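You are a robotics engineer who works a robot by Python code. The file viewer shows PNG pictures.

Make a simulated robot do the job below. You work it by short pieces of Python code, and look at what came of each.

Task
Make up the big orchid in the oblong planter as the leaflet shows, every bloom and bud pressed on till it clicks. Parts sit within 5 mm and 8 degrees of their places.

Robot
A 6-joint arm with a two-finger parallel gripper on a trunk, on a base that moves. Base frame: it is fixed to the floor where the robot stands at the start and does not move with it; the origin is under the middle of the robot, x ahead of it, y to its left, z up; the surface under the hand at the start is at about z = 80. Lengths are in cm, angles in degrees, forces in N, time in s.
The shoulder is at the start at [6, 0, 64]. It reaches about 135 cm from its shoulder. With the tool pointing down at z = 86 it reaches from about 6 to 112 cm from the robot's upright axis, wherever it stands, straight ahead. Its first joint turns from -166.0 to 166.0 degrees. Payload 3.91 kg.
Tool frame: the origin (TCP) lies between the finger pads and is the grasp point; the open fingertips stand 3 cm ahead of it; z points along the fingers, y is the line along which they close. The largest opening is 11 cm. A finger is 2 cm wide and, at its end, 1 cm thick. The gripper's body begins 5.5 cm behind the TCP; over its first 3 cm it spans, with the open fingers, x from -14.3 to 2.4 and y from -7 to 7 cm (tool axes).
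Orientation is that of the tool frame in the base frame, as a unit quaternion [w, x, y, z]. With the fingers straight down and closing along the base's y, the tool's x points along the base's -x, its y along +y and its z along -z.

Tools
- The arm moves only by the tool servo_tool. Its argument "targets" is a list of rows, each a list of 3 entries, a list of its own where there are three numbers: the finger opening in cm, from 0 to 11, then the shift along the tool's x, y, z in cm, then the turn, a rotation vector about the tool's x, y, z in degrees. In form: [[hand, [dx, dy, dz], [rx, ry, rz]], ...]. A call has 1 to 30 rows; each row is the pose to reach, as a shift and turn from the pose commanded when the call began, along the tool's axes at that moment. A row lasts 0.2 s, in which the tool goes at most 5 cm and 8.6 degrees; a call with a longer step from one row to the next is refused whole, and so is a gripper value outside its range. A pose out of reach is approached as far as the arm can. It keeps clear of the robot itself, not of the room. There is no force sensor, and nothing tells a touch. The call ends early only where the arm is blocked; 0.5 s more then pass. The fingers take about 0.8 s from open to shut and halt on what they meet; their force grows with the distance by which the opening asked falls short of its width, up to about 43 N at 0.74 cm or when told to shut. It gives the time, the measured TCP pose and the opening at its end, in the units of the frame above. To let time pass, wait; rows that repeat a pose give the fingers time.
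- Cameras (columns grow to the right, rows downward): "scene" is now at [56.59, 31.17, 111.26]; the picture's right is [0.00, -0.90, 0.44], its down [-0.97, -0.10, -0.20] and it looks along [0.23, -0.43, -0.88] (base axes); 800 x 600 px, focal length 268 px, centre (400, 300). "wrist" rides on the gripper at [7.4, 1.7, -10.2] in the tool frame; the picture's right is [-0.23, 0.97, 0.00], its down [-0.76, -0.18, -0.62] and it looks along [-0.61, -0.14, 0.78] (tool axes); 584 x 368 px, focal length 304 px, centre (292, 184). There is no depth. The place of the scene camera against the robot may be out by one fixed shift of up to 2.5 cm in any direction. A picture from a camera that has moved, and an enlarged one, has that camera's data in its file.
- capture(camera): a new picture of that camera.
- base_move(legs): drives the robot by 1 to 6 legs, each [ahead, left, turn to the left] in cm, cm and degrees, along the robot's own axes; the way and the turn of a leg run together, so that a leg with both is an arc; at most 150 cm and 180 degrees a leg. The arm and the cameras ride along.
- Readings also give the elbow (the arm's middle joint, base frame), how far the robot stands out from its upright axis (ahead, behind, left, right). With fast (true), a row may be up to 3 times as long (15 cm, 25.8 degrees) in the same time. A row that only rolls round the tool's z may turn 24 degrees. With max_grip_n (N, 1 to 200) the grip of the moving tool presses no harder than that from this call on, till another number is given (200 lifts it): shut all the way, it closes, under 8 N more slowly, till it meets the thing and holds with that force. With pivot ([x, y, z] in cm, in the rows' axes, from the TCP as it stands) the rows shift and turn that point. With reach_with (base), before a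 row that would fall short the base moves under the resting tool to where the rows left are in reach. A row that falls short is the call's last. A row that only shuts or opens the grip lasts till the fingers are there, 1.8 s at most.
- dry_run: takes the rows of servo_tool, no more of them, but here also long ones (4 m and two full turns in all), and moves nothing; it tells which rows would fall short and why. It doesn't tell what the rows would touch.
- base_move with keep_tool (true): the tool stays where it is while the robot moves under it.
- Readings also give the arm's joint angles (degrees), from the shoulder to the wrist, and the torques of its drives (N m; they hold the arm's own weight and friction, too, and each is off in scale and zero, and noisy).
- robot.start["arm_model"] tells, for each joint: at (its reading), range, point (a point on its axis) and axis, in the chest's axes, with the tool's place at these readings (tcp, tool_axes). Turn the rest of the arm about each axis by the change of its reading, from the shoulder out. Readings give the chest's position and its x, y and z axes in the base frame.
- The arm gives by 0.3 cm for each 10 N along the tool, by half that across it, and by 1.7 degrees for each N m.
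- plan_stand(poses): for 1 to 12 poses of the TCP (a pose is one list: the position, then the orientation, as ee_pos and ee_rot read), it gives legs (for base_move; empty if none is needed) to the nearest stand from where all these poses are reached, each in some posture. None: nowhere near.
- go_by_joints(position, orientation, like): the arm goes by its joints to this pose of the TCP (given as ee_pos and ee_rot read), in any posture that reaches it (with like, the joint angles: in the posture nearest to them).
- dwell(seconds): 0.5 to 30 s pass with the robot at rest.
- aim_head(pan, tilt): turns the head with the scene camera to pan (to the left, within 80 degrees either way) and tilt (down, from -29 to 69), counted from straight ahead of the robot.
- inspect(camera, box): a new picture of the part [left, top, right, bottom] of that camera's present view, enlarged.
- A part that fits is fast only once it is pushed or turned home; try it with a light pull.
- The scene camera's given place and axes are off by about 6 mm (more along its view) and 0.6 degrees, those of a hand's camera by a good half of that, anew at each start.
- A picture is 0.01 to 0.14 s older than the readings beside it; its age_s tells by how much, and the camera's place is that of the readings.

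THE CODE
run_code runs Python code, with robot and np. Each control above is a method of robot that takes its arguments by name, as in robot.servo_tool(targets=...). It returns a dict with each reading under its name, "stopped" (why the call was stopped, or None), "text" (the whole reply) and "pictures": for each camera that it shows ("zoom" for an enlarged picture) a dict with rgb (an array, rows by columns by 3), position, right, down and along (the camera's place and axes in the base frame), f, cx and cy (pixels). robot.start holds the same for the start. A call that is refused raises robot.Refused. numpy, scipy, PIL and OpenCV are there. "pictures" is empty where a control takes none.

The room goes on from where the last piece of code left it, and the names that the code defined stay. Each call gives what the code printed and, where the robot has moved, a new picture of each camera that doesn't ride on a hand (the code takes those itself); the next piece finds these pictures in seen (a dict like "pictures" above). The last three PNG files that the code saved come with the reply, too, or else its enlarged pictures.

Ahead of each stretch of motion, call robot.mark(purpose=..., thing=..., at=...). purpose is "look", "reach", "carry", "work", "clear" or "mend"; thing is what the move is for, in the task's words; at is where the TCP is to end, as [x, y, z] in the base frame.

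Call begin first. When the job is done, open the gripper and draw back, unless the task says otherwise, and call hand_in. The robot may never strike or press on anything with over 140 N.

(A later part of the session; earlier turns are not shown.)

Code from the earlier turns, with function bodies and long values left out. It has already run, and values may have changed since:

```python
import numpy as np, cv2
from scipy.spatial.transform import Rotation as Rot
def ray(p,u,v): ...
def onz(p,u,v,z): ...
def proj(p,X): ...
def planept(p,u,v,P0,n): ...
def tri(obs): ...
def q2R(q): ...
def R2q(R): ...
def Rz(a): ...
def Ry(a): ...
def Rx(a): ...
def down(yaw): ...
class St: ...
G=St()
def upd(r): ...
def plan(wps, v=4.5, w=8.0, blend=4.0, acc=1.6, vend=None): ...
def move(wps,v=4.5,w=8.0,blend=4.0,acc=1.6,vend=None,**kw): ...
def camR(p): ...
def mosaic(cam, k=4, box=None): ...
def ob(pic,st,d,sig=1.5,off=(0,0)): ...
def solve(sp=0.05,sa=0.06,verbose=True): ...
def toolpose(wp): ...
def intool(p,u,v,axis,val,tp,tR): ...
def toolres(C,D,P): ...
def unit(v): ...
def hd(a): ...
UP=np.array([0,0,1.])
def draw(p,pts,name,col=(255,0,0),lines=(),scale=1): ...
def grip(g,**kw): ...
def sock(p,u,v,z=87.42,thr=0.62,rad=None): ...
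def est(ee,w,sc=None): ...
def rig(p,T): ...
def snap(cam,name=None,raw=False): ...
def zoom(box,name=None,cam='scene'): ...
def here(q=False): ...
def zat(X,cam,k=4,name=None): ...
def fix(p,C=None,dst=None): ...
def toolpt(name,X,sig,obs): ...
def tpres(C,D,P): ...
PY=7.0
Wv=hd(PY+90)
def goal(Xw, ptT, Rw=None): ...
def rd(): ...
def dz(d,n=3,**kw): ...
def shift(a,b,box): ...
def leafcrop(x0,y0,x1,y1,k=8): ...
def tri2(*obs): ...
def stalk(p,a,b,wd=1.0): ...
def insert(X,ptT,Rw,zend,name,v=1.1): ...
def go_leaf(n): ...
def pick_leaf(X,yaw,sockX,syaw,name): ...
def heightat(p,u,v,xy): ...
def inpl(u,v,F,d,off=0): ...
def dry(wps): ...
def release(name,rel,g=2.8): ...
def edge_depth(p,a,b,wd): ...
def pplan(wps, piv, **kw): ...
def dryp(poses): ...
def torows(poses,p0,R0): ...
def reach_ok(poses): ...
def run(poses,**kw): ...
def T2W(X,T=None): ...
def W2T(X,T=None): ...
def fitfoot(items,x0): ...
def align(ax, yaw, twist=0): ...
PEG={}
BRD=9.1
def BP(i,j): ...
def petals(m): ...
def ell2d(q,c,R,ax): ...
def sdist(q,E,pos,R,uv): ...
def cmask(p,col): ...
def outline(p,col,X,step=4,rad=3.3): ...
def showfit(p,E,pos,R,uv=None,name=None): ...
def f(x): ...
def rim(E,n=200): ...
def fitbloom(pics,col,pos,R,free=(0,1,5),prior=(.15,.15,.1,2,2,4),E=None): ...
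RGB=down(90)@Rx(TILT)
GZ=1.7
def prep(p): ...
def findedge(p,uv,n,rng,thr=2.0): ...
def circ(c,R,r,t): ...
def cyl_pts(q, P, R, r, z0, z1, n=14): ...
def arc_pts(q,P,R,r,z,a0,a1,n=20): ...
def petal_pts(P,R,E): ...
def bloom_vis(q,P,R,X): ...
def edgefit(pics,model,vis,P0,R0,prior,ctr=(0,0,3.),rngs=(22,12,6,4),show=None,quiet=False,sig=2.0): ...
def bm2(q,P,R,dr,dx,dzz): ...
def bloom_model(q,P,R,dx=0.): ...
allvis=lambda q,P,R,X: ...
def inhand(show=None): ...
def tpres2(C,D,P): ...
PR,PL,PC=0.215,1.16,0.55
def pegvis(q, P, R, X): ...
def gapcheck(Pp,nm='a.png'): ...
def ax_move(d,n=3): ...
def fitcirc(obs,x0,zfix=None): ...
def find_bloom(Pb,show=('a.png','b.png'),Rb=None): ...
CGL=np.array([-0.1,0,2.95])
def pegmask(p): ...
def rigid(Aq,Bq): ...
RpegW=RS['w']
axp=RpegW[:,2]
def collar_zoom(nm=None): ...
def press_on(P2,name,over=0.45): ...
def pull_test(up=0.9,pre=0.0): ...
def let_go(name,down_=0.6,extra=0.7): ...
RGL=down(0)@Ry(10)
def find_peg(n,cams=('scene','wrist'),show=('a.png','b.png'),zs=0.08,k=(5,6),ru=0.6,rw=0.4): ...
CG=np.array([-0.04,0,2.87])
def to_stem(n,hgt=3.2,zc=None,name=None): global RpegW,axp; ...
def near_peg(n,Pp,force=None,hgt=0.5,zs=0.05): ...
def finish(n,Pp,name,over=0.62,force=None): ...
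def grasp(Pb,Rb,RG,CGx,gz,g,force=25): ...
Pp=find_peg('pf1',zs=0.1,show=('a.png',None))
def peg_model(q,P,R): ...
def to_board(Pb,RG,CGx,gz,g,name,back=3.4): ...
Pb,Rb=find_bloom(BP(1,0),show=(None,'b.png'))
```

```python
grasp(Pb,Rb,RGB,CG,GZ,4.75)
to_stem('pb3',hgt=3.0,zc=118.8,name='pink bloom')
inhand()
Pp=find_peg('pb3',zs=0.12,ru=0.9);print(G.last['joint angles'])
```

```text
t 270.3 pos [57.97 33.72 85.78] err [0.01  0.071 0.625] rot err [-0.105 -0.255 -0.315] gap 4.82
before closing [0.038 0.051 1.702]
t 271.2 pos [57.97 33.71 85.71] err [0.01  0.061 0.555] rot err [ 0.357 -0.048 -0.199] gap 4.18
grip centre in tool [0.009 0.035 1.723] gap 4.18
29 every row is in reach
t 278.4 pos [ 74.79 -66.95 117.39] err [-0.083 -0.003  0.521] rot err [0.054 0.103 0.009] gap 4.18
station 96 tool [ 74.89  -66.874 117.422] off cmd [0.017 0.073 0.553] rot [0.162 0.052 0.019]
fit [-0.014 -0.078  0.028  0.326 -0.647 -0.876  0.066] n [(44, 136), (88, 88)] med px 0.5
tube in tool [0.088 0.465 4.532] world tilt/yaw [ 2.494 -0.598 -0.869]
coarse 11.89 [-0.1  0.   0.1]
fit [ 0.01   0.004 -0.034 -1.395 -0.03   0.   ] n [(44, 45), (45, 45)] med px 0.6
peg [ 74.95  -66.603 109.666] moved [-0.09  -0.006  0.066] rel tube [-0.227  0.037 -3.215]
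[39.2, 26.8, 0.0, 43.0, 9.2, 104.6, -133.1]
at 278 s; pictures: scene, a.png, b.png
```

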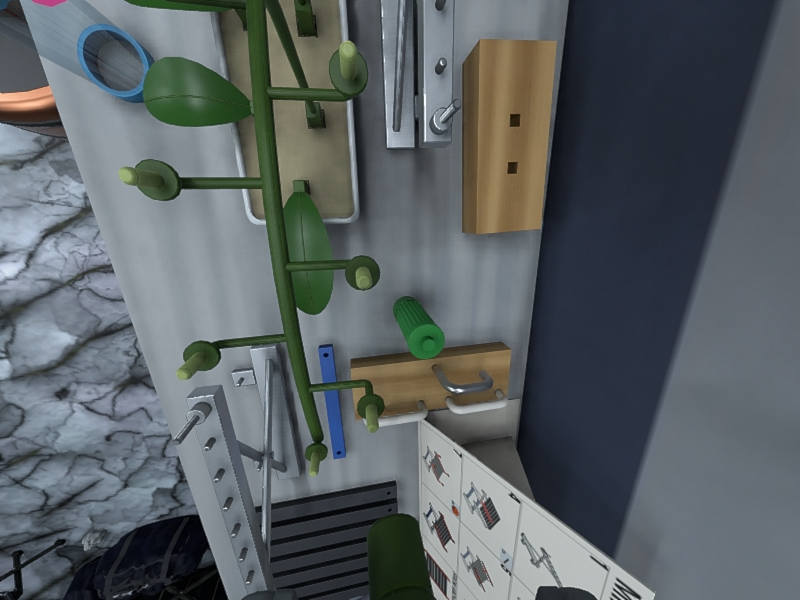

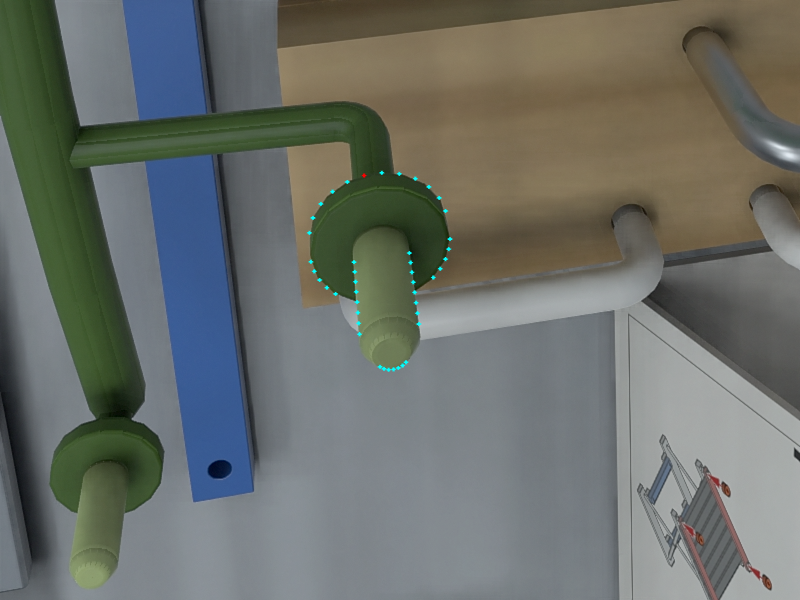

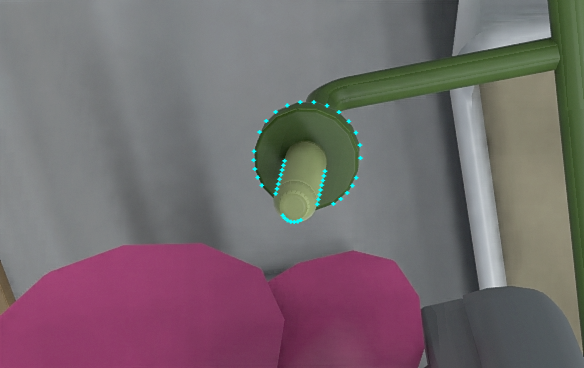

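```python
P2=finish('pb3',Pp,'pink bloom')
```

```text
t 279.5 pos [ 74.68 -66.74 114.49] err [0.006 0.064 0.329] rot err [ 0.138 -0.044 -0.336] gap 4.18
station 97 tool [ 74.647 -66.741 114.514] off cmd [-0.028  0.063  0.353] rot [ 0.224 -0.02  -0.336]
fit [-0.005 -0.002  0.     0.101 -0.114  0.055  0.064] n [(45, 136), (88, 88)] med px 0.5
tube in tool [0.085 0.463 4.532] world tilt/yaw [ 2.152 -0.203 -0.299]
coarse 5.92 [ 0.05 -0.05  0.  ]
fit [ 0.007 -0.007 -0.013 -0.026 -0.093 -0.   ] n [(38, 38)] med px 0.5
peg [ 75.014 -66.652 109.653] moved [ 0.064 -0.049 -0.014] rel tube [ 0.095 -0.051 -0.313]
t 281.2 pos [ 74.65 -66.78 112.85] err [-0.116 -0.009  0.742] rot err [-0.023 -0.055 -0.349] gap 4.18
press: give 0.41  elbow torque change 8.6 rot [-0.026 -0.085 -0.377] lat [-0.04  -0.082]
fit [-0.001  0.002 -0.     0.024 -0.039 -0.046  0.071] n [(45, 135), (88, 88)] med px 0.5
tube in tool [0.082 0.462 4.532] world tilt/yaw [ 1.92  -0.276 -0.385]
t 282.2 pos [ 74.76 -66.66 113.45] err [-0.01   0.144  0.393] rot err [ 0.047  0.023 -0.255] gap 4.18
pull: give 0.02  elbow torque change -0.5
at 282 s; pictures: scene, b.png, a.png
```

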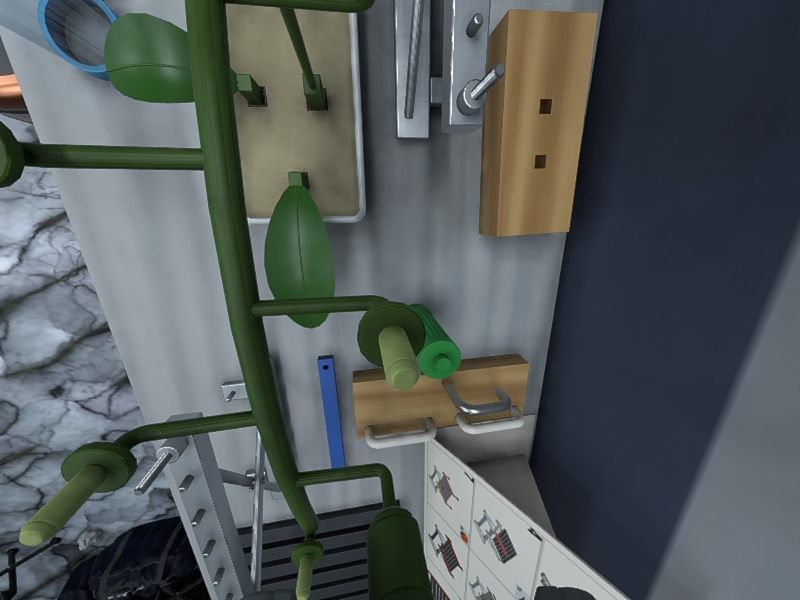

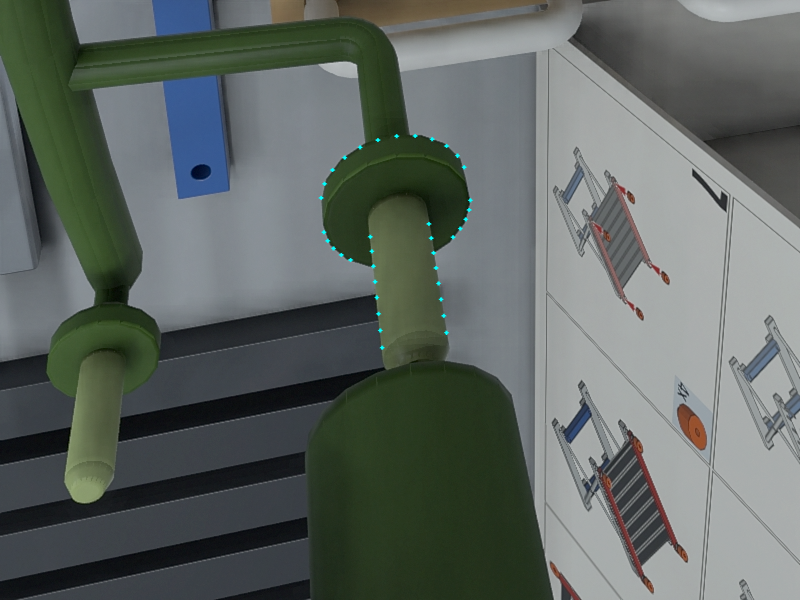

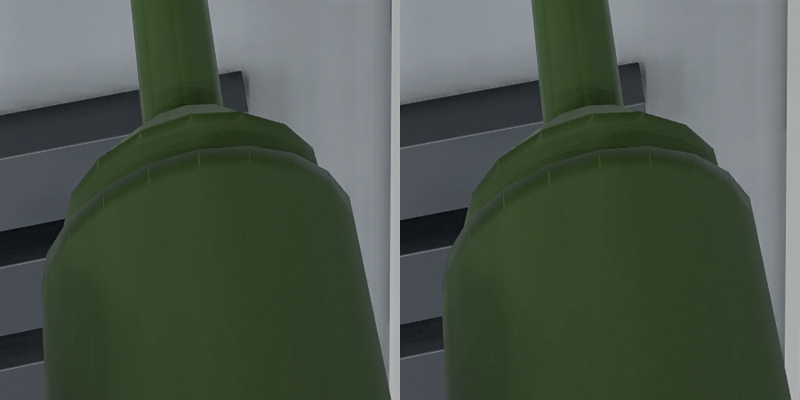

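```python
let_go('pink bloom',0.55)
to_board(BP(1,1),RGB,CG,GZ,4.8,'pink bloom'); Pb,Rb=find_bloom(BP(1,1),show=(None,'b.png'))
print(Pb,BP(1,1))
```

```text
t 283.1 pos [ 74.71 -66.72 112.94] err [-0.057  0.065  0.433] rot err [ 0.028  0.188 -0.176] gap 4.18
t 283.9 pos [ 74.73 -66.77 112.94] err [-0.038  0.019  0.333] rot err [ 0.122  0.109 -0.246] gap 4.9
31 every row is in reach
t 292.3 pos [56.56 39.45 89.15] err [ 0.241 -0.047  0.557] rot err [ 0.346 -0.067  0.051] gap 4.9
station 100 tool [56.512 39.533 89.227] off cmd [0.193 0.036 0.635] rot [ 0.265 -0.089  0.023]
fit [ 0.014  0.02  -0.    -0.089 -0.115  0.035  0.062] n [(116, 116), (88, 88)] med px 0.5
[57.3   39.811 81.15 ] [57.283 39.793 81.15 ]
at 292 s; pictures: scene, b.png
```

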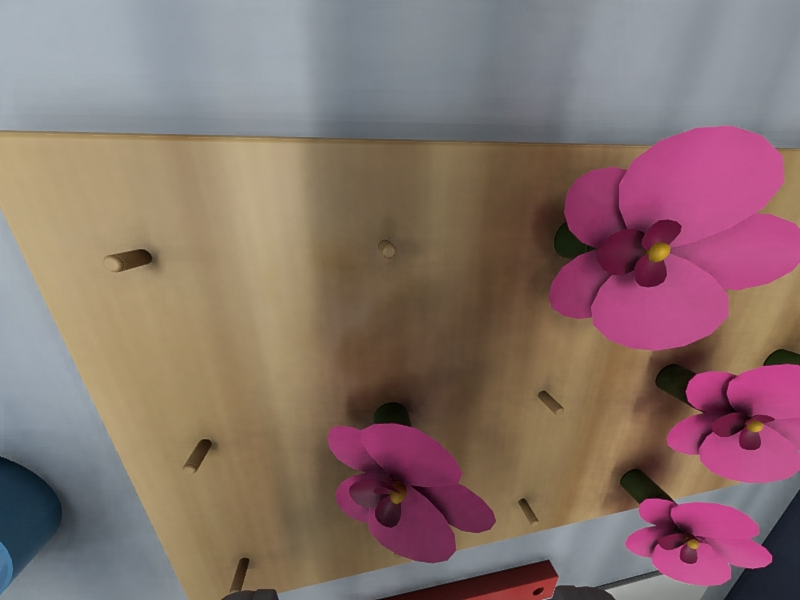

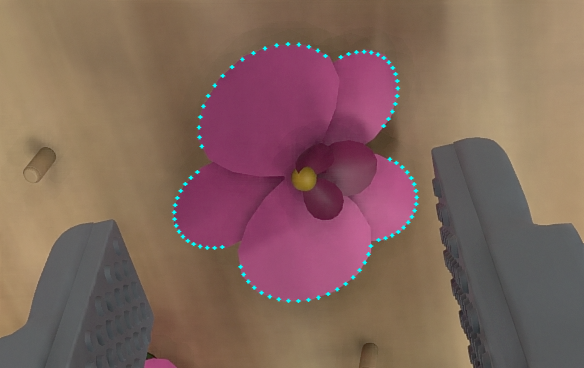

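```python
n='pf3'
grasp(Pb,Rb,RGB,CG,GZ,4.75); to_stem(n,hgt=3.0,zc=119,name='pink bloom'); inhand(); Pp=find_peg(n)
```

```text
t 293.4 pos [56.99 39.69 85.74] err [ 0.137 -0.01   0.624] rot err [ 0.349 -0.096  0.179] gap 4.78
before closing [-0.082  0.012  1.767]
t 294.0 pos [56.99 39.67 85.74] err [ 0.137 -0.03   0.624] rot err [ 0.188 -0.109  0.165] gap 4.21
grip centre in tool [-0.112  0.011  1.777] gap 4.21
30 every row is in reach
t 301.4 pos [ 68.77 -65.22 116.74] err [-0.184 -0.255  0.026] rot err [ 0.395 -0.071 -0.14 ] gap 4.21
station 103 tool [ 68.749 -65.193 116.76 ] off cmd [-0.205 -0.229  0.046] rot [ 0.366 -0.148  0.034]
fit [-0.037 -0.074  0.001  0.042 -0.843 -0.172  0.068] n [(46, 135), (88, 88)] med px 0.5
tube in tool [-0.043  0.46   4.611] world tilt/yaw [ 2.388 -1.03  -0.151]
coarse 12.59 [ 0.025 -0.05   0.   ]
fit [-0.004 -0.005 -0.024 -0.472 -0.03   0.   ] n [(45, 45), (38, 38)] med px 0.6
peg [ 69.168 -64.552 109.376] moved [ 0.027 -0.052 -0.024] rel tube [ 0.136  0.261 -2.78 ]
at 301 s; pictures: scene, a.png, b.png
```

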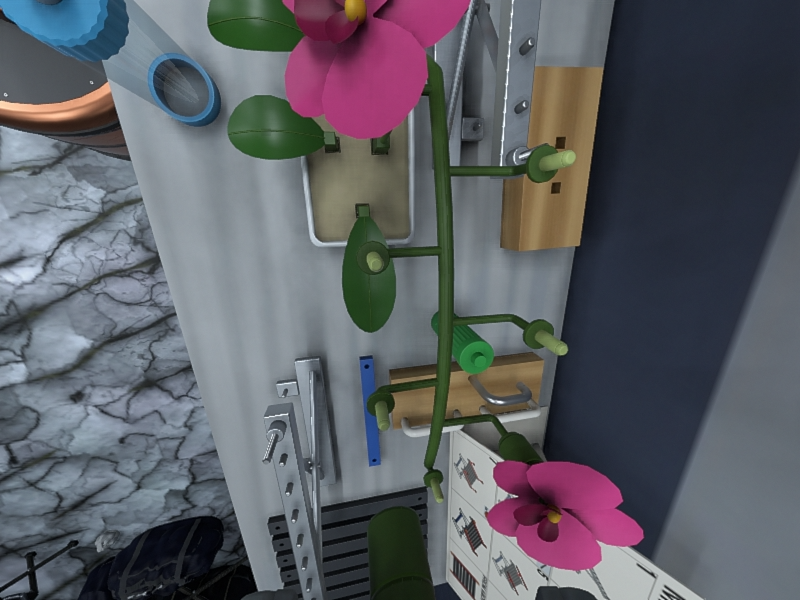

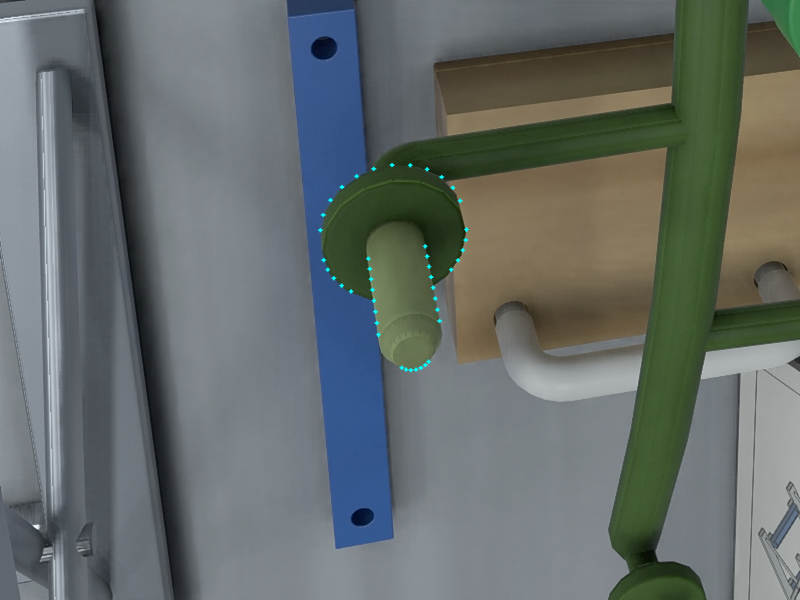

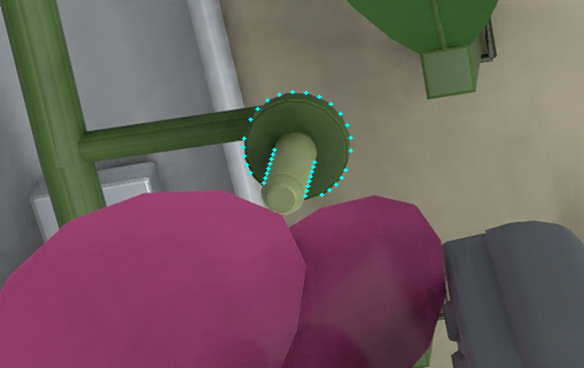

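```python
P2=finish(n,Pp,'pink bloom')
```

```text
t 302.5 pos [ 69.06 -64.7  114.71] err [-0.067 -0.13   0.259] rot err [ 0.34  -0.103 -0.094] gap 4.21
station 104 tool [ 69.09  -64.644 114.626] off cmd [-0.037 -0.074  0.175] rot [ 0.211 -0.039 -0.18 ]
fit [ 0.008  0.002 -0.003 -0.003  0.174  0.133  0.063] n [(43, 135), (88, 88)] med px 0.5
tube in tool [-0.045  0.462  4.614] world tilt/yaw [ 1.856  0.295 -0.075]
coarse 6.1 [ 0.1   -0.075  0.   ]
fit [-0.009  0.032  0.042 -0.059  0.039 -0.   ] n [(38, 38)] med px 0.5
peg [ 69.264 -64.585 109.419] moved [ 0.096 -0.033  0.043] rel tube [-0.084 -0.17  -0.576]
t 304.1 pos [ 68.95 -64.79 112.92] err [-0.105 -0.122  0.789] rot err [ 0.192 -0.11  -0.268] gap 4.21
press: give 0.54  elbow torque change 3.7 rot [ 0.152 -0.174 -0.259] lat [-0.138 -0.095]
fit [-0.004  0.001  0.001 -0.019 -0.1   -0.101  0.068] n [(47, 135), (88, 88)] med px 0.5
tube in tool [-0.045  0.46   4.613] world tilt/yaw [ 1.762  0.07  -0.256]
t 305.1 pos [ 69.05 -64.81 113.27] err [-0.009 -0.109  0.189] rot err [ 0.245  0.134 -0.096] gap 4.21
pull: give 0.03  elbow torque change -1.8
at 305 s; pictures: scene, b.png, a.png
```

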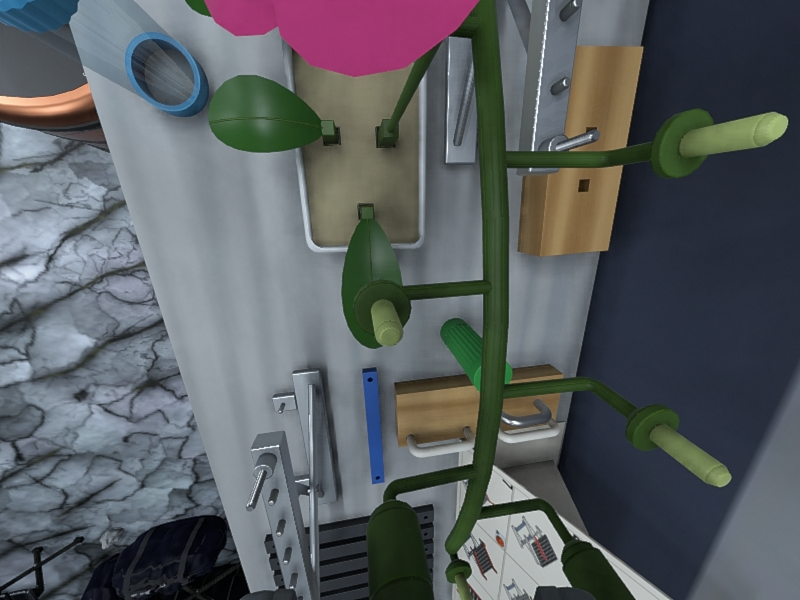

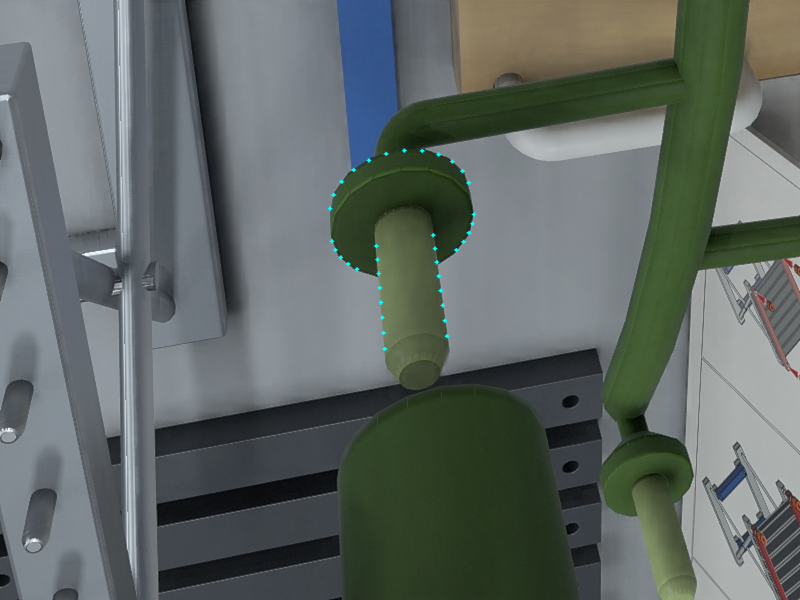

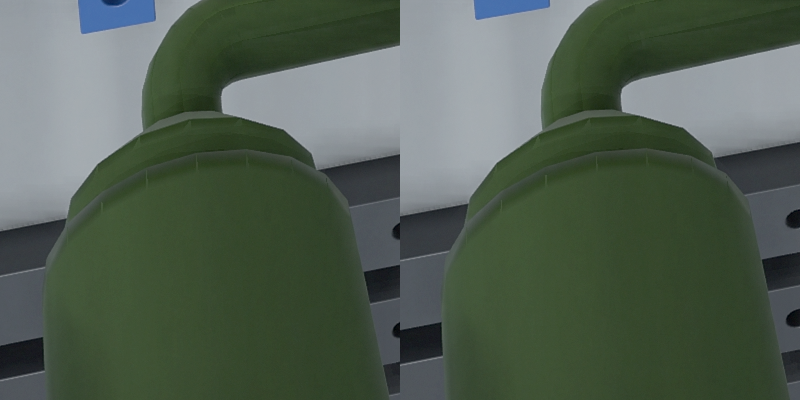

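```python
let_go('pink bloom',0.4)
to_board(BP(2,2),RGB,CG,GZ,4.8,'pink bloom'); Pb,Rb=find_bloom(BP(2,2),show=(None,'b.png'))
print(Pb,BP(2,2))
```

```text
t 305.9 pos [ 69.12 -64.82 113.  ] err [ 0.063 -0.132  0.319] rot err [ 0.098 -0.03  -0.197] gap 4.21
t 306.6 pos [ 69.26 -64.82 113.08] err [ 0.203 -0.129  0.299] rot err [ 0.174  0.056 -0.189] gap 4.88
31 every row is in reach
t 314.9 pos [61.35 46.69 89.07] err [-0.11   0.091  0.477] rot err [ 0.247  0.33  -0.114] gap 4.88
station 107 tool [61.387 46.63  89.157] off cmd [-0.073  0.03   0.564] rot [ 0.187  0.305 -0.103]
fit [ 0.004  0.013 -0.007 -0.142 -0.084  0.07   0.063] n [(114, 116), (88, 88)] med px 0.5
[62.431 46.903 81.143] [62.424 46.895 81.15 ]
at 315 s; pictures: scene, b.png
```

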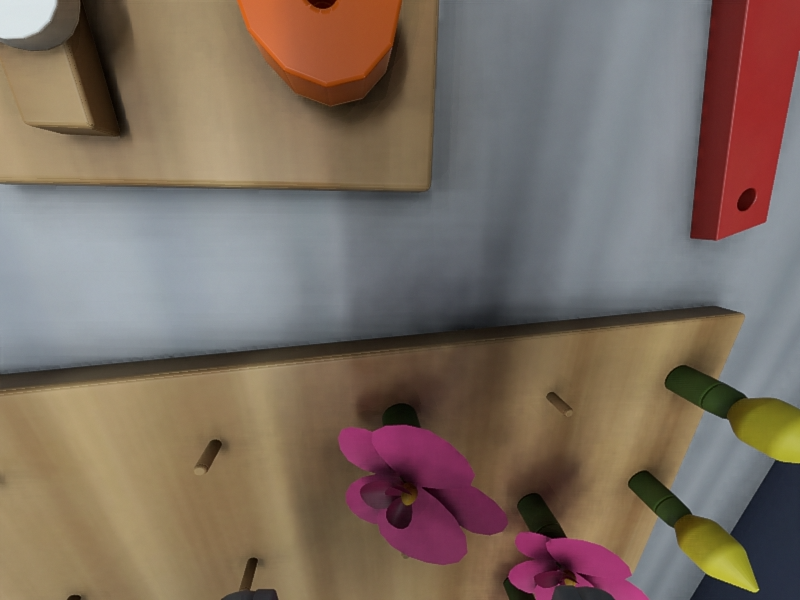

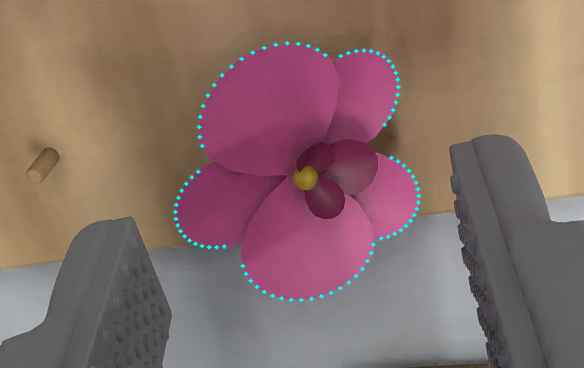

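```python
import inspect as _i
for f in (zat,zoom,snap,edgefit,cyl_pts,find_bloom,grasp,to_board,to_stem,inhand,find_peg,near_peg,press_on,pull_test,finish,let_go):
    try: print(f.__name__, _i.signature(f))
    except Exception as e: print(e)
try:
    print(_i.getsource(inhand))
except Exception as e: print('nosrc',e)
Bud1=zoom([620,440,800,600],'a.png','scene')
print(type(Bud1), Bud1.keys() if hasattr(Bud1,'keys') else None)
```

```text
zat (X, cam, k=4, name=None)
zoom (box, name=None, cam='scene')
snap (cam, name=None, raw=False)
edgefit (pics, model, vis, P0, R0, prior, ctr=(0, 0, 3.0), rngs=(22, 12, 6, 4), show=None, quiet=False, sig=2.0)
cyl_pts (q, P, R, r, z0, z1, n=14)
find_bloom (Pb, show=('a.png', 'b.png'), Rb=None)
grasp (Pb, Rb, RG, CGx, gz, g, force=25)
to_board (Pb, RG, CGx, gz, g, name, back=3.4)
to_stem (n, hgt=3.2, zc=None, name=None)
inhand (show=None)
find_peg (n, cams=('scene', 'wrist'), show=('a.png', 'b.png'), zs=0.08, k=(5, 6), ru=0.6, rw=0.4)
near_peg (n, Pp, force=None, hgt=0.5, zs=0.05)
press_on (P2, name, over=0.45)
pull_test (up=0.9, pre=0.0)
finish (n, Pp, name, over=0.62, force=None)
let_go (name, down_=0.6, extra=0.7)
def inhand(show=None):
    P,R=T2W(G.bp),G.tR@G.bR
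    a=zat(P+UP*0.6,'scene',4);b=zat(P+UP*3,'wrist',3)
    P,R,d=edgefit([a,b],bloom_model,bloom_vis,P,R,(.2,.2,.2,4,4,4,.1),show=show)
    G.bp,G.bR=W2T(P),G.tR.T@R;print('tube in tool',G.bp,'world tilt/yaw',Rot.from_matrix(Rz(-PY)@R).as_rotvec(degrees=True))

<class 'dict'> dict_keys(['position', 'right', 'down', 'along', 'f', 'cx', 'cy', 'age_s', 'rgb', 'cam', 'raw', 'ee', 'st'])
at 315 s; pictures: a.png
```

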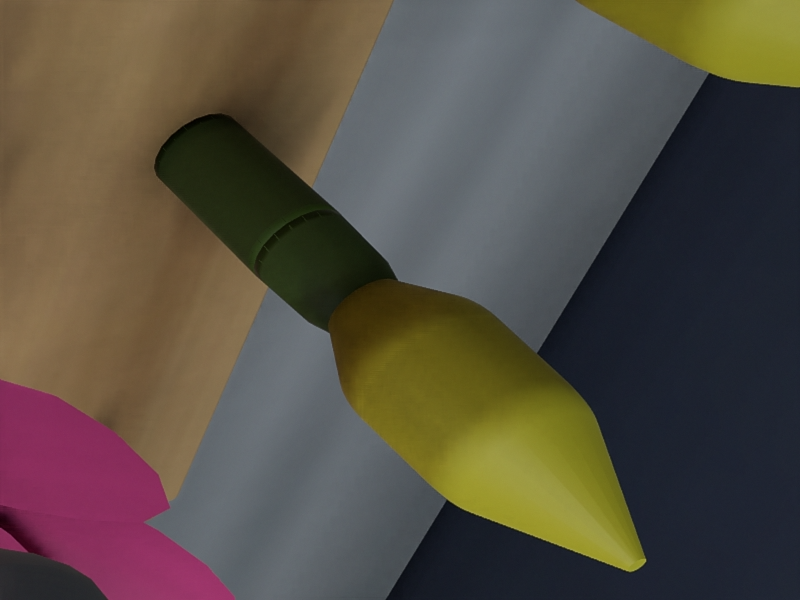

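```python
Bud2=zoom([640,350,800,470],None,'scene')
n='pb2'
grasp(Pb,Rb,RGB,CG,GZ,4.75); to_stem(n,hgt=3.0,zc=119,name='pink bloom'); inhand(); Pp=find_peg(n)
```

```text
t 316.0 pos [62.23 46.89 85.72] err [0.085 0.096 0.587] rot err [ 0.312  0.139 -0.304] gap 4.88
before closing [-0.034 -0.001  1.777]
t 316.6 pos [62.22 46.93 85.69] err [0.075 0.136 0.557] rot err [ 0.312  0.139 -0.304] gap 4.18
grip centre in tool [0.045 0.043 1.707] gap 4.18
31 every row is in reach
t 324.7 pos [ 74.07 -61.34 117.96] err [-0.119  0.004  0.405] rot err [0.083 0.101 0.015] gap 4.18
station 110 tool [ 74.071 -61.375 117.944] off cmd [-0.118 -0.031  0.389] rot [0.104 0.068 0.049]
fit [-0.007  0.122  0.003 -0.621 -1.258 -0.426  0.07 ] n [(45, 136), (88, 88)] med px 0.5
tube in tool [-0.04   0.451  4.546] world tilt/yaw [ 1.49  -1.195 -0.4  ]
coarse 12.01 [ 0.175 -0.175  0.1  ]
fit [ 0.008  0.031  0.031 -0.907  0.388 -0.   ] n [(44, 45), (45, 45)] med px 0.5
peg [ 74.557 -61.16  110.432] moved [ 0.199 -0.122  0.132] rel tube [ 0.156 -0.163 -2.958]
at 325 s; pictures: scene, a.png, b.png
```

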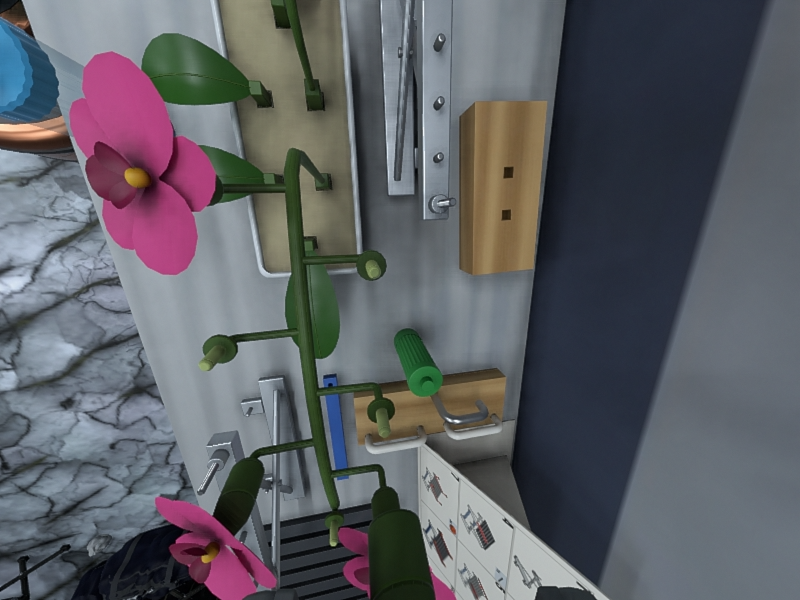

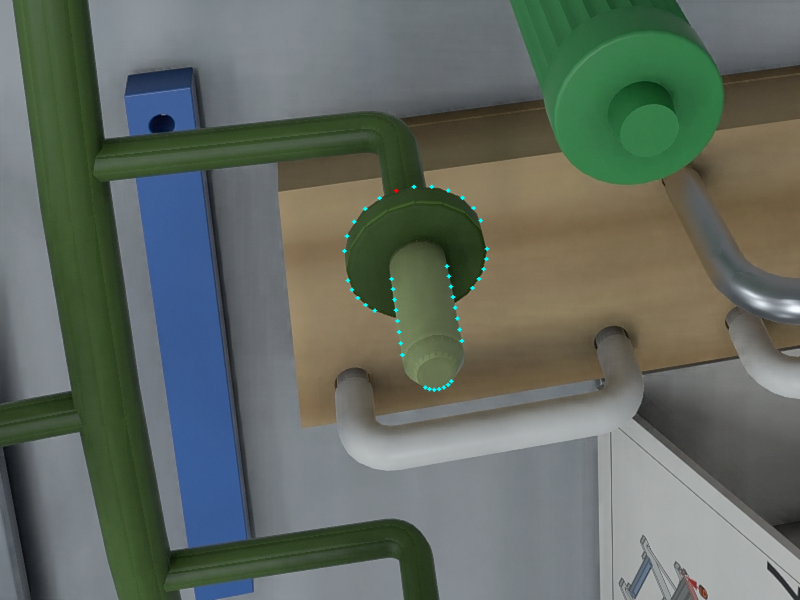

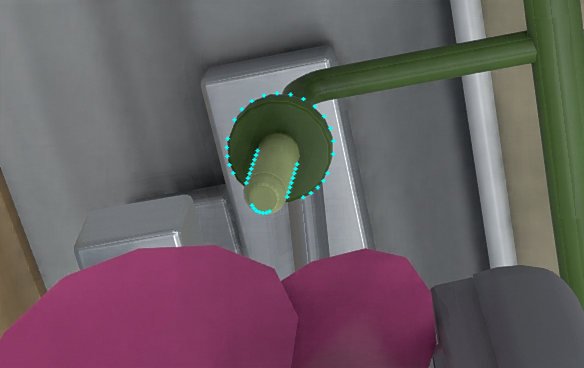

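```python
P2=finish(n,Pp,'pink bloom')
```

```text
t 325.8 pos [ 74.39 -61.22 115.44] err [-0.064  0.212  0.343] rot err [ 0.261 -0.142  0.229] gap 4.18
station 111 tool [ 74.38  -61.251 115.354] off cmd [-0.074  0.182  0.257] rot [ 0.287 -0.217  0.152]
fit [ 0.001 -0.004  0.003  0.043 -0.029  0.063  0.067] n [(46, 135), (88, 88)] med px 0.5
tube in tool [-0.039  0.448  4.544] world tilt/yaw [ 2.189 -0.334  0.172]
coarse 5.93 [ 0.  -0.  -0.1]
fit [ 0.012  0.005  0.011 -0.057  0.201  0.   ] n [(38, 38)] med px 0.5
peg [ 74.569 -61.155 110.343] moved [ 0.012  0.006 -0.089] rel tube [-0.083 -0.211 -0.454]
t 327.5 pos [ 74.38 -61.64 113.54] err [-0.007 -0.065  0.644] rot err [ 0.261 -0.142  0.229] gap 4.18
press: give 0.48  elbow torque change 5.2 rot [ 0.245 -0.181  0.2  ] lat [-0.117 -0.047]
fit [ 0.002  0.004 -0.003 -0.002  0.001  0.136  0.067] n [(46, 135), (88, 88)] med px 0.4
tube in tool [-0.043  0.447  4.547] world tilt/yaw [ 2.149 -0.295  0.356]
t 328.4 pos [ 74.27 -61.7  114.07] err [-0.121 -0.092  0.224] rot err [ 0.29  -0.469  0.144] gap 4.18
pull: give 0.06  elbow torque change -0.6
at 328 s; pictures: scene, b.png, a.png
```

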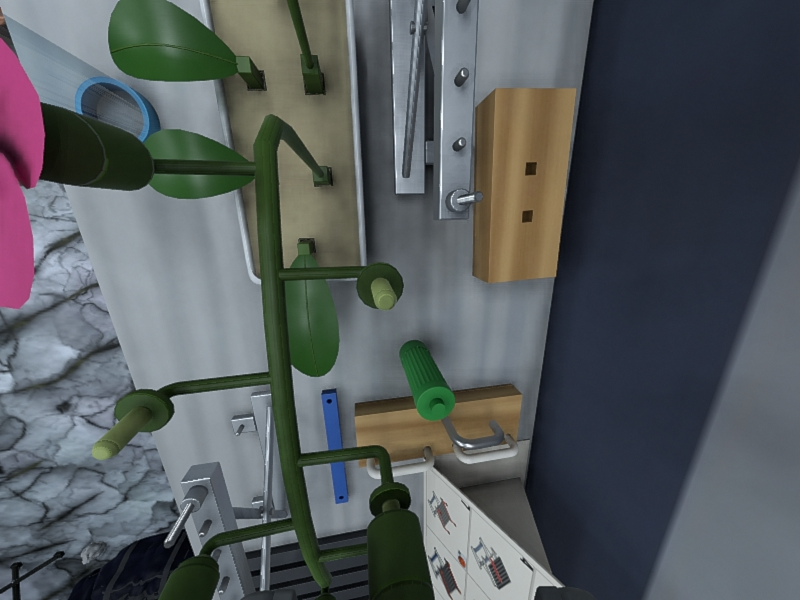

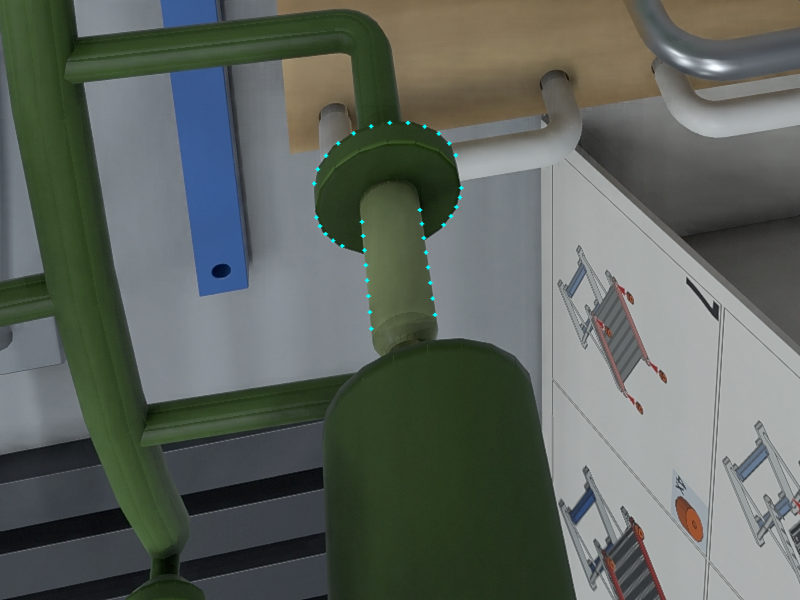

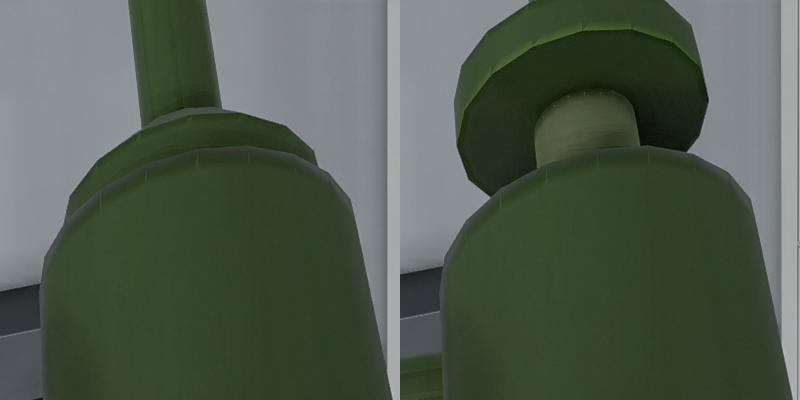

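```python
print('tube mouth',T2W(G.bp),'P2',P2,'G.e',G.e,G.ez0, G.last['joint torques'],G.tq0)
```

```text
tube mouth [ 74.596 -61.293 109.61 ] P2 [ 74.569 -61.155 110.343] G.e [-0.045  0.009  0.316] 0.2573870263761222 [-1.37, -34.2, 1.48, -26.33, 0.39, 0.07, -0.18] [ -2.11 -34.6    1.62 -25.68   0.16  -0.01  -0.11]
at 328 s; pictures: none, as the robot has not moved
```

```python
robot.mark(purpose='mend',thing='pink bloom',at=list(G.tp+UP*1.25))
p0=G.p.copy();run([(p0+axp*t,G.R,0) for t in (0.35,0.85,1.25)]);here();inhand()
P2=find_peg('pb2',cams=('scene',),show=('b.png',),zs=0.05,k=(4,),ru=0.3,rw=0.25)
rel=RpegW.T@(P2-T2W(G.bp));tilt=np.degrees(np.arccos(min(1,(G.tR@G.bR)[:,2]@axp)));print(rel,tilt)
print(Rot.from_matrix(Rz(-PY)@RpegW).as_rotvec(degrees=True))
```

```text
t 329.7 pos [ 74.31 -61.63 115.43] err [-0.087  0.021  0.335] rot err [ 0.194 -0.232  0.145] gap 4.18
station 114 tool [ 74.331 -61.599 115.451] off cmd [-0.066  0.053  0.356] rot [ 0.256 -0.21   0.094]
fit [-0.006 -0.003  0.003  0.133 -0.147 -0.151  0.069] n [(46, 135), (88, 88)] med px 0.5
tube in tool [-0.046  0.445  4.544] world tilt/yaw [ 2.29  -0.47   0.096]
coarse 6.16 [ 0.025 -0.    -0.1  ]
fit [ 0.005 -0.    -0.02  -1.432  0.276 -0.   ] n [(45, 45)] med px 0.5
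peg [ 74.587 -61.156 110.312] moved [ 0.03   0.004 -0.12 ] rel tube [ 0.023  0.116 -0.595]
[ 0.023  0.116 -0.595] 0.5510974899904602
[ 2. -0. -0.]
at 330 s; pictures: scene, b.png
```

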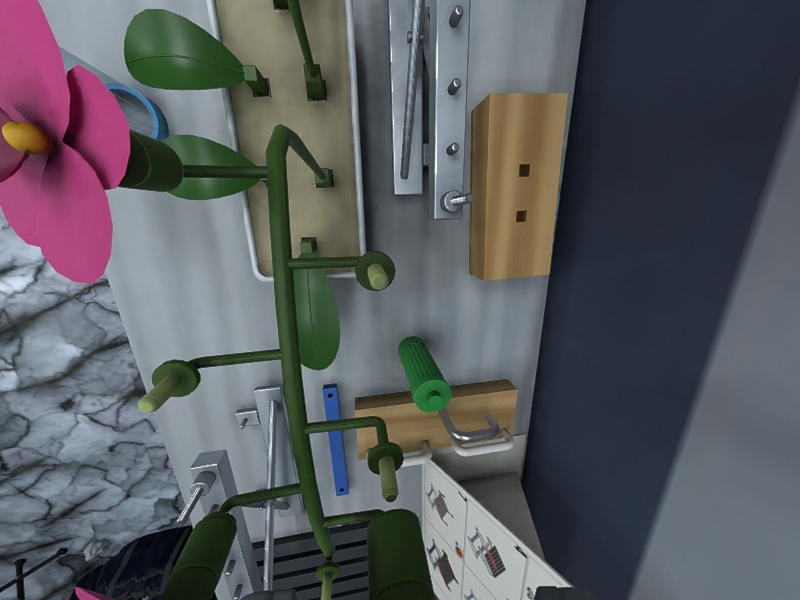

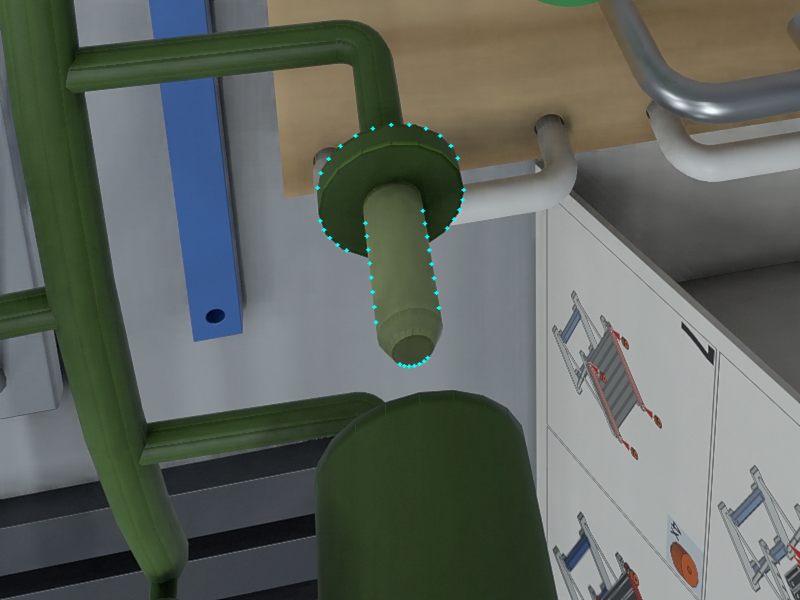

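```python
press_on(P2,'pink bloom',0.85);G.Sp=G.S;print('mouth pressed',T2W(G.bp));pull_test(1.15);print('mouth pulled',T2W(G.bp))
```

```text
t 331.4 pos [ 74.21 -61.69 113.64] err [-0.185 -0.245  1.104] rot err [ 0.204 -0.393  0.14 ] gap 4.17
press: give 0.75  elbow torque change 12.3 rot [ 0.105 -0.32   0.121] lat [-0.203 -0.078]
fit [ 0.007  0.003 -0.    -0.015  0.143  0.168  0.068] n [(46, 135), (88, 88)] med px 0.5
tube in tool [-0.049  0.446  4.544] world tilt/yaw [ 2.111 -0.421  0.296]
mouth pressed [ 74.449 -61.228 109.093]
t 332.6 pos [ 74.38 -61.38 113.93] err [-0.019  0.105  0.245] rot err [0.087 0.001 0.306] gap 4.17
pull: give -0.09  elbow torque change -0.3
mouth pulled [ 74.62  -61.074 109.4  ]
at 333 s; pictures: scene, a.png
```

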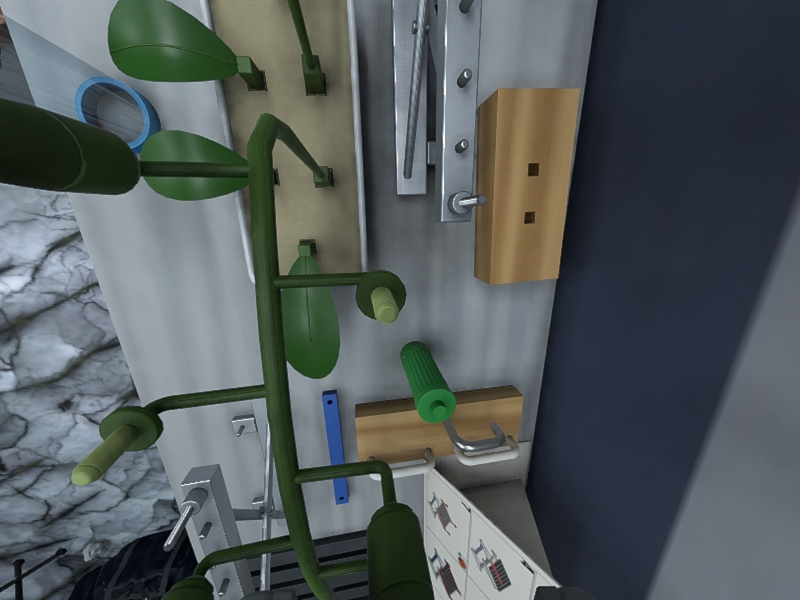

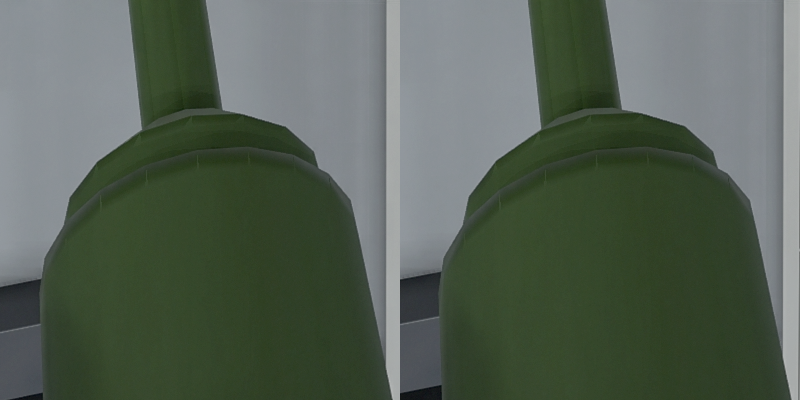

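```python
let_go('pink bloom',0.3)
to_board(BP(3,0),RGB,CG,GZ,4.8,'pink bloom'); Pb,Rb=find_bloom(BP(3,0),show=(None,'b.png'))
print(Pb,BP(3,0))
```

```text
t 333.3 pos [ 74.29 -61.35 113.76] err [-0.108  0.124  0.374] rot err [-0.061 -0.162  0.204] gap 4.17
t 334.1 pos [ 74.36 -61.29 113.76] err [-0.039  0.188  0.275] rot err [ 0.115  0.018 -0.102] gap 4.88
29 every row is in reach
t 341.2 pos [69.86 35.19 89.28] err [ 0.316 -0.146  0.687] rot err [-0.144  0.063 -0.077] gap 4.88
station 117 tool [69.871 35.274 89.22 ] off cmd [ 0.328 -0.062  0.628] rot [ 0.007  0.073 -0.122]
fit [ 0.058  0.058 -0.035 -0.162 -0.12   0.024  0.068] n [(114, 114), (88, 88)] med px 0.5
[70.564 35.691 81.115] [70.508 35.632 81.15 ]
at 341 s; pictures: scene, b.png
```

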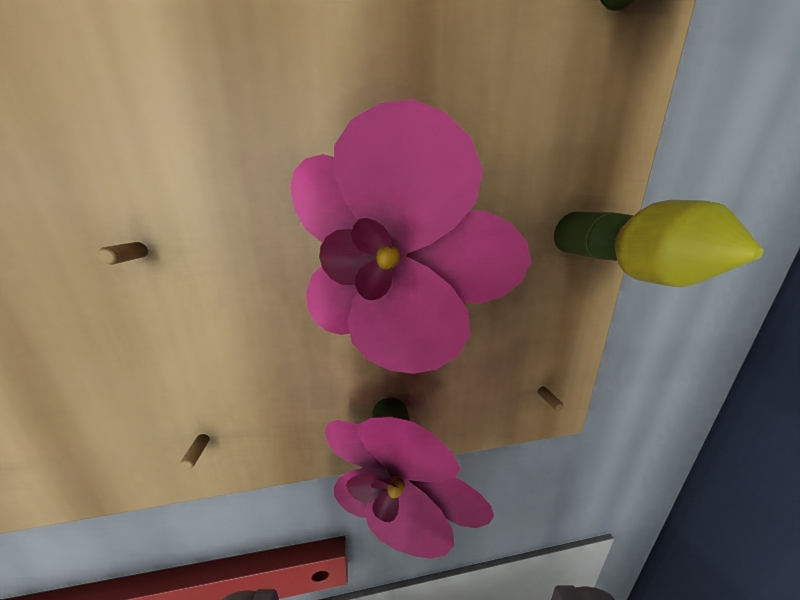

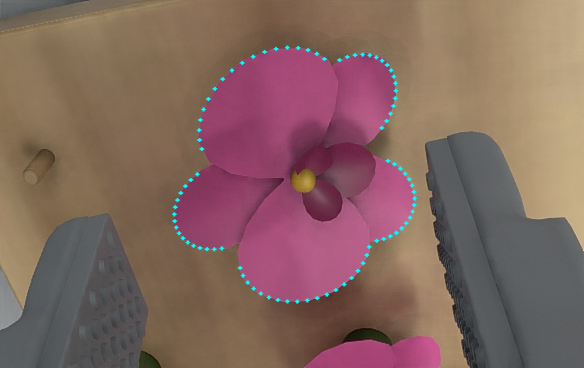

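```python
Bud3=zoom([540,150,780,330],None,'scene')
n='pf2'
grasp(Pb,Rb,RGB,CG,GZ,4.75); to_stem(n,hgt=3.0,zc=119,name='pink bloom'); inhand(); Pp=find_peg(n)
```

```text
t 342.2 pos [70.21 35.4  85.5 ] err [ 0.174 -0.229  0.417] rot err [-0.137  0.136 -0.224] gap 4.74
before closing [-0.159 -0.101  1.606]
t 343.3 pos [70.13 35.66 85.64] err [ 0.028 -0.059  0.543] rot err [-0.071  0.053  0.03 ] gap 4.14
grip centre in tool [ 0.044 -0.081  1.749] gap 4.14
28 every row is in reach
t 350.2 pos [ 68.13 -59.17 117.02] err [-0.035  0.091  0.395] rot err [0.132 0.218 0.188] gap 4.14
station 120 tool [ 68.231 -59.191 117.024] off cmd [0.066 0.07  0.399] rot [0.223 0.239 0.121]
fit [-0.154  0.073  0.098 -0.653 -2.627 -0.354  0.07 ] n [(44, 135), (88, 88)] med px 0.5
tube in tool [0.    0.377 4.48 ] world tilt/yaw [ 1.599 -2.407 -0.287]
coarse 11.26 [ 0.15  -0.175 -0.1  ]
fit [-0.002  0.034  0.044 -0.571  0.033 -0.   ] n [(44, 45), (44, 45)] med px 0.5
peg [ 68.623 -59.066 109.295] moved [ 0.164 -0.124 -0.055] rel tube [ 0.014 -0.207 -3.248]
at 350 s; pictures: scene, a.png, b.png
```

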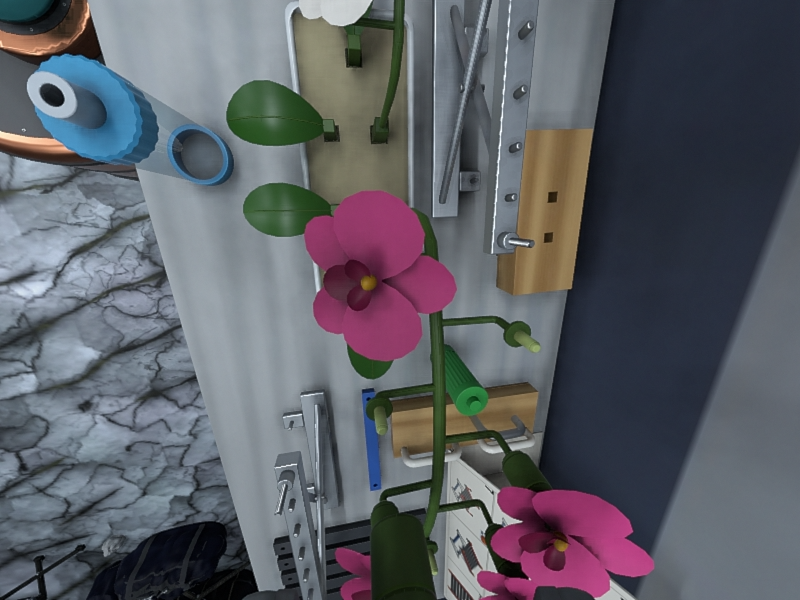

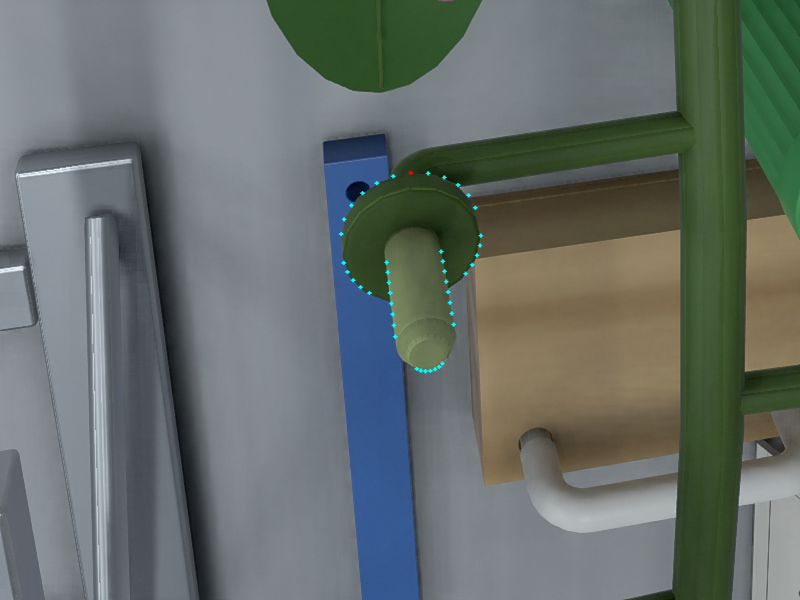

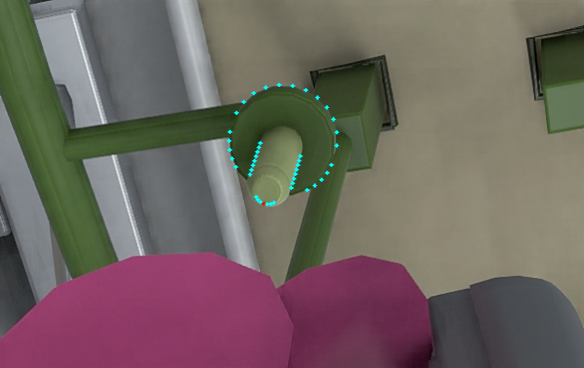

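```python
P2=near_peg(n,Pp)
rel=RpegW.T@(P2-T2W(G.bp));tilt=np.degrees(np.arccos(min(1,(G.tR@G.bR)[:,2]@axp)));print(rel,tilt)
```

```text
t 351.3 pos [ 68.4  -59.32 114.19] err [0.016 0.059 0.308] rot err [ 0.073 -0.262 -0.172] gap 4.14
station 121 tool [ 68.4   -59.377 114.195] off cmd [0.016 0.001 0.313] rot [ 0.026 -0.179 -0.204]
fit [ 0.003 -0.001  0.003 -0.041  0.015 -0.059  0.067] n [(45, 136), (85, 88)] med px 0.5
tube in tool [0.003 0.374 4.477] world tilt/yaw [ 1.71  -0.38  -0.369]
coarse 6.04 [ 0. -0.  0.]
fit [ 0.01   0.022  0.001 -0.088  0.073  0.   ] n [(39, 39)] med px 0.6
peg [ 68.63  -59.043 109.296] moved [0.007 0.023 0.002] rel tube [ 0.035  0.11  -0.42 ]
[ 0.035  0.11  -0.42 ] 0.4831987305433549
at 351 s; pictures: scene, b.png
```

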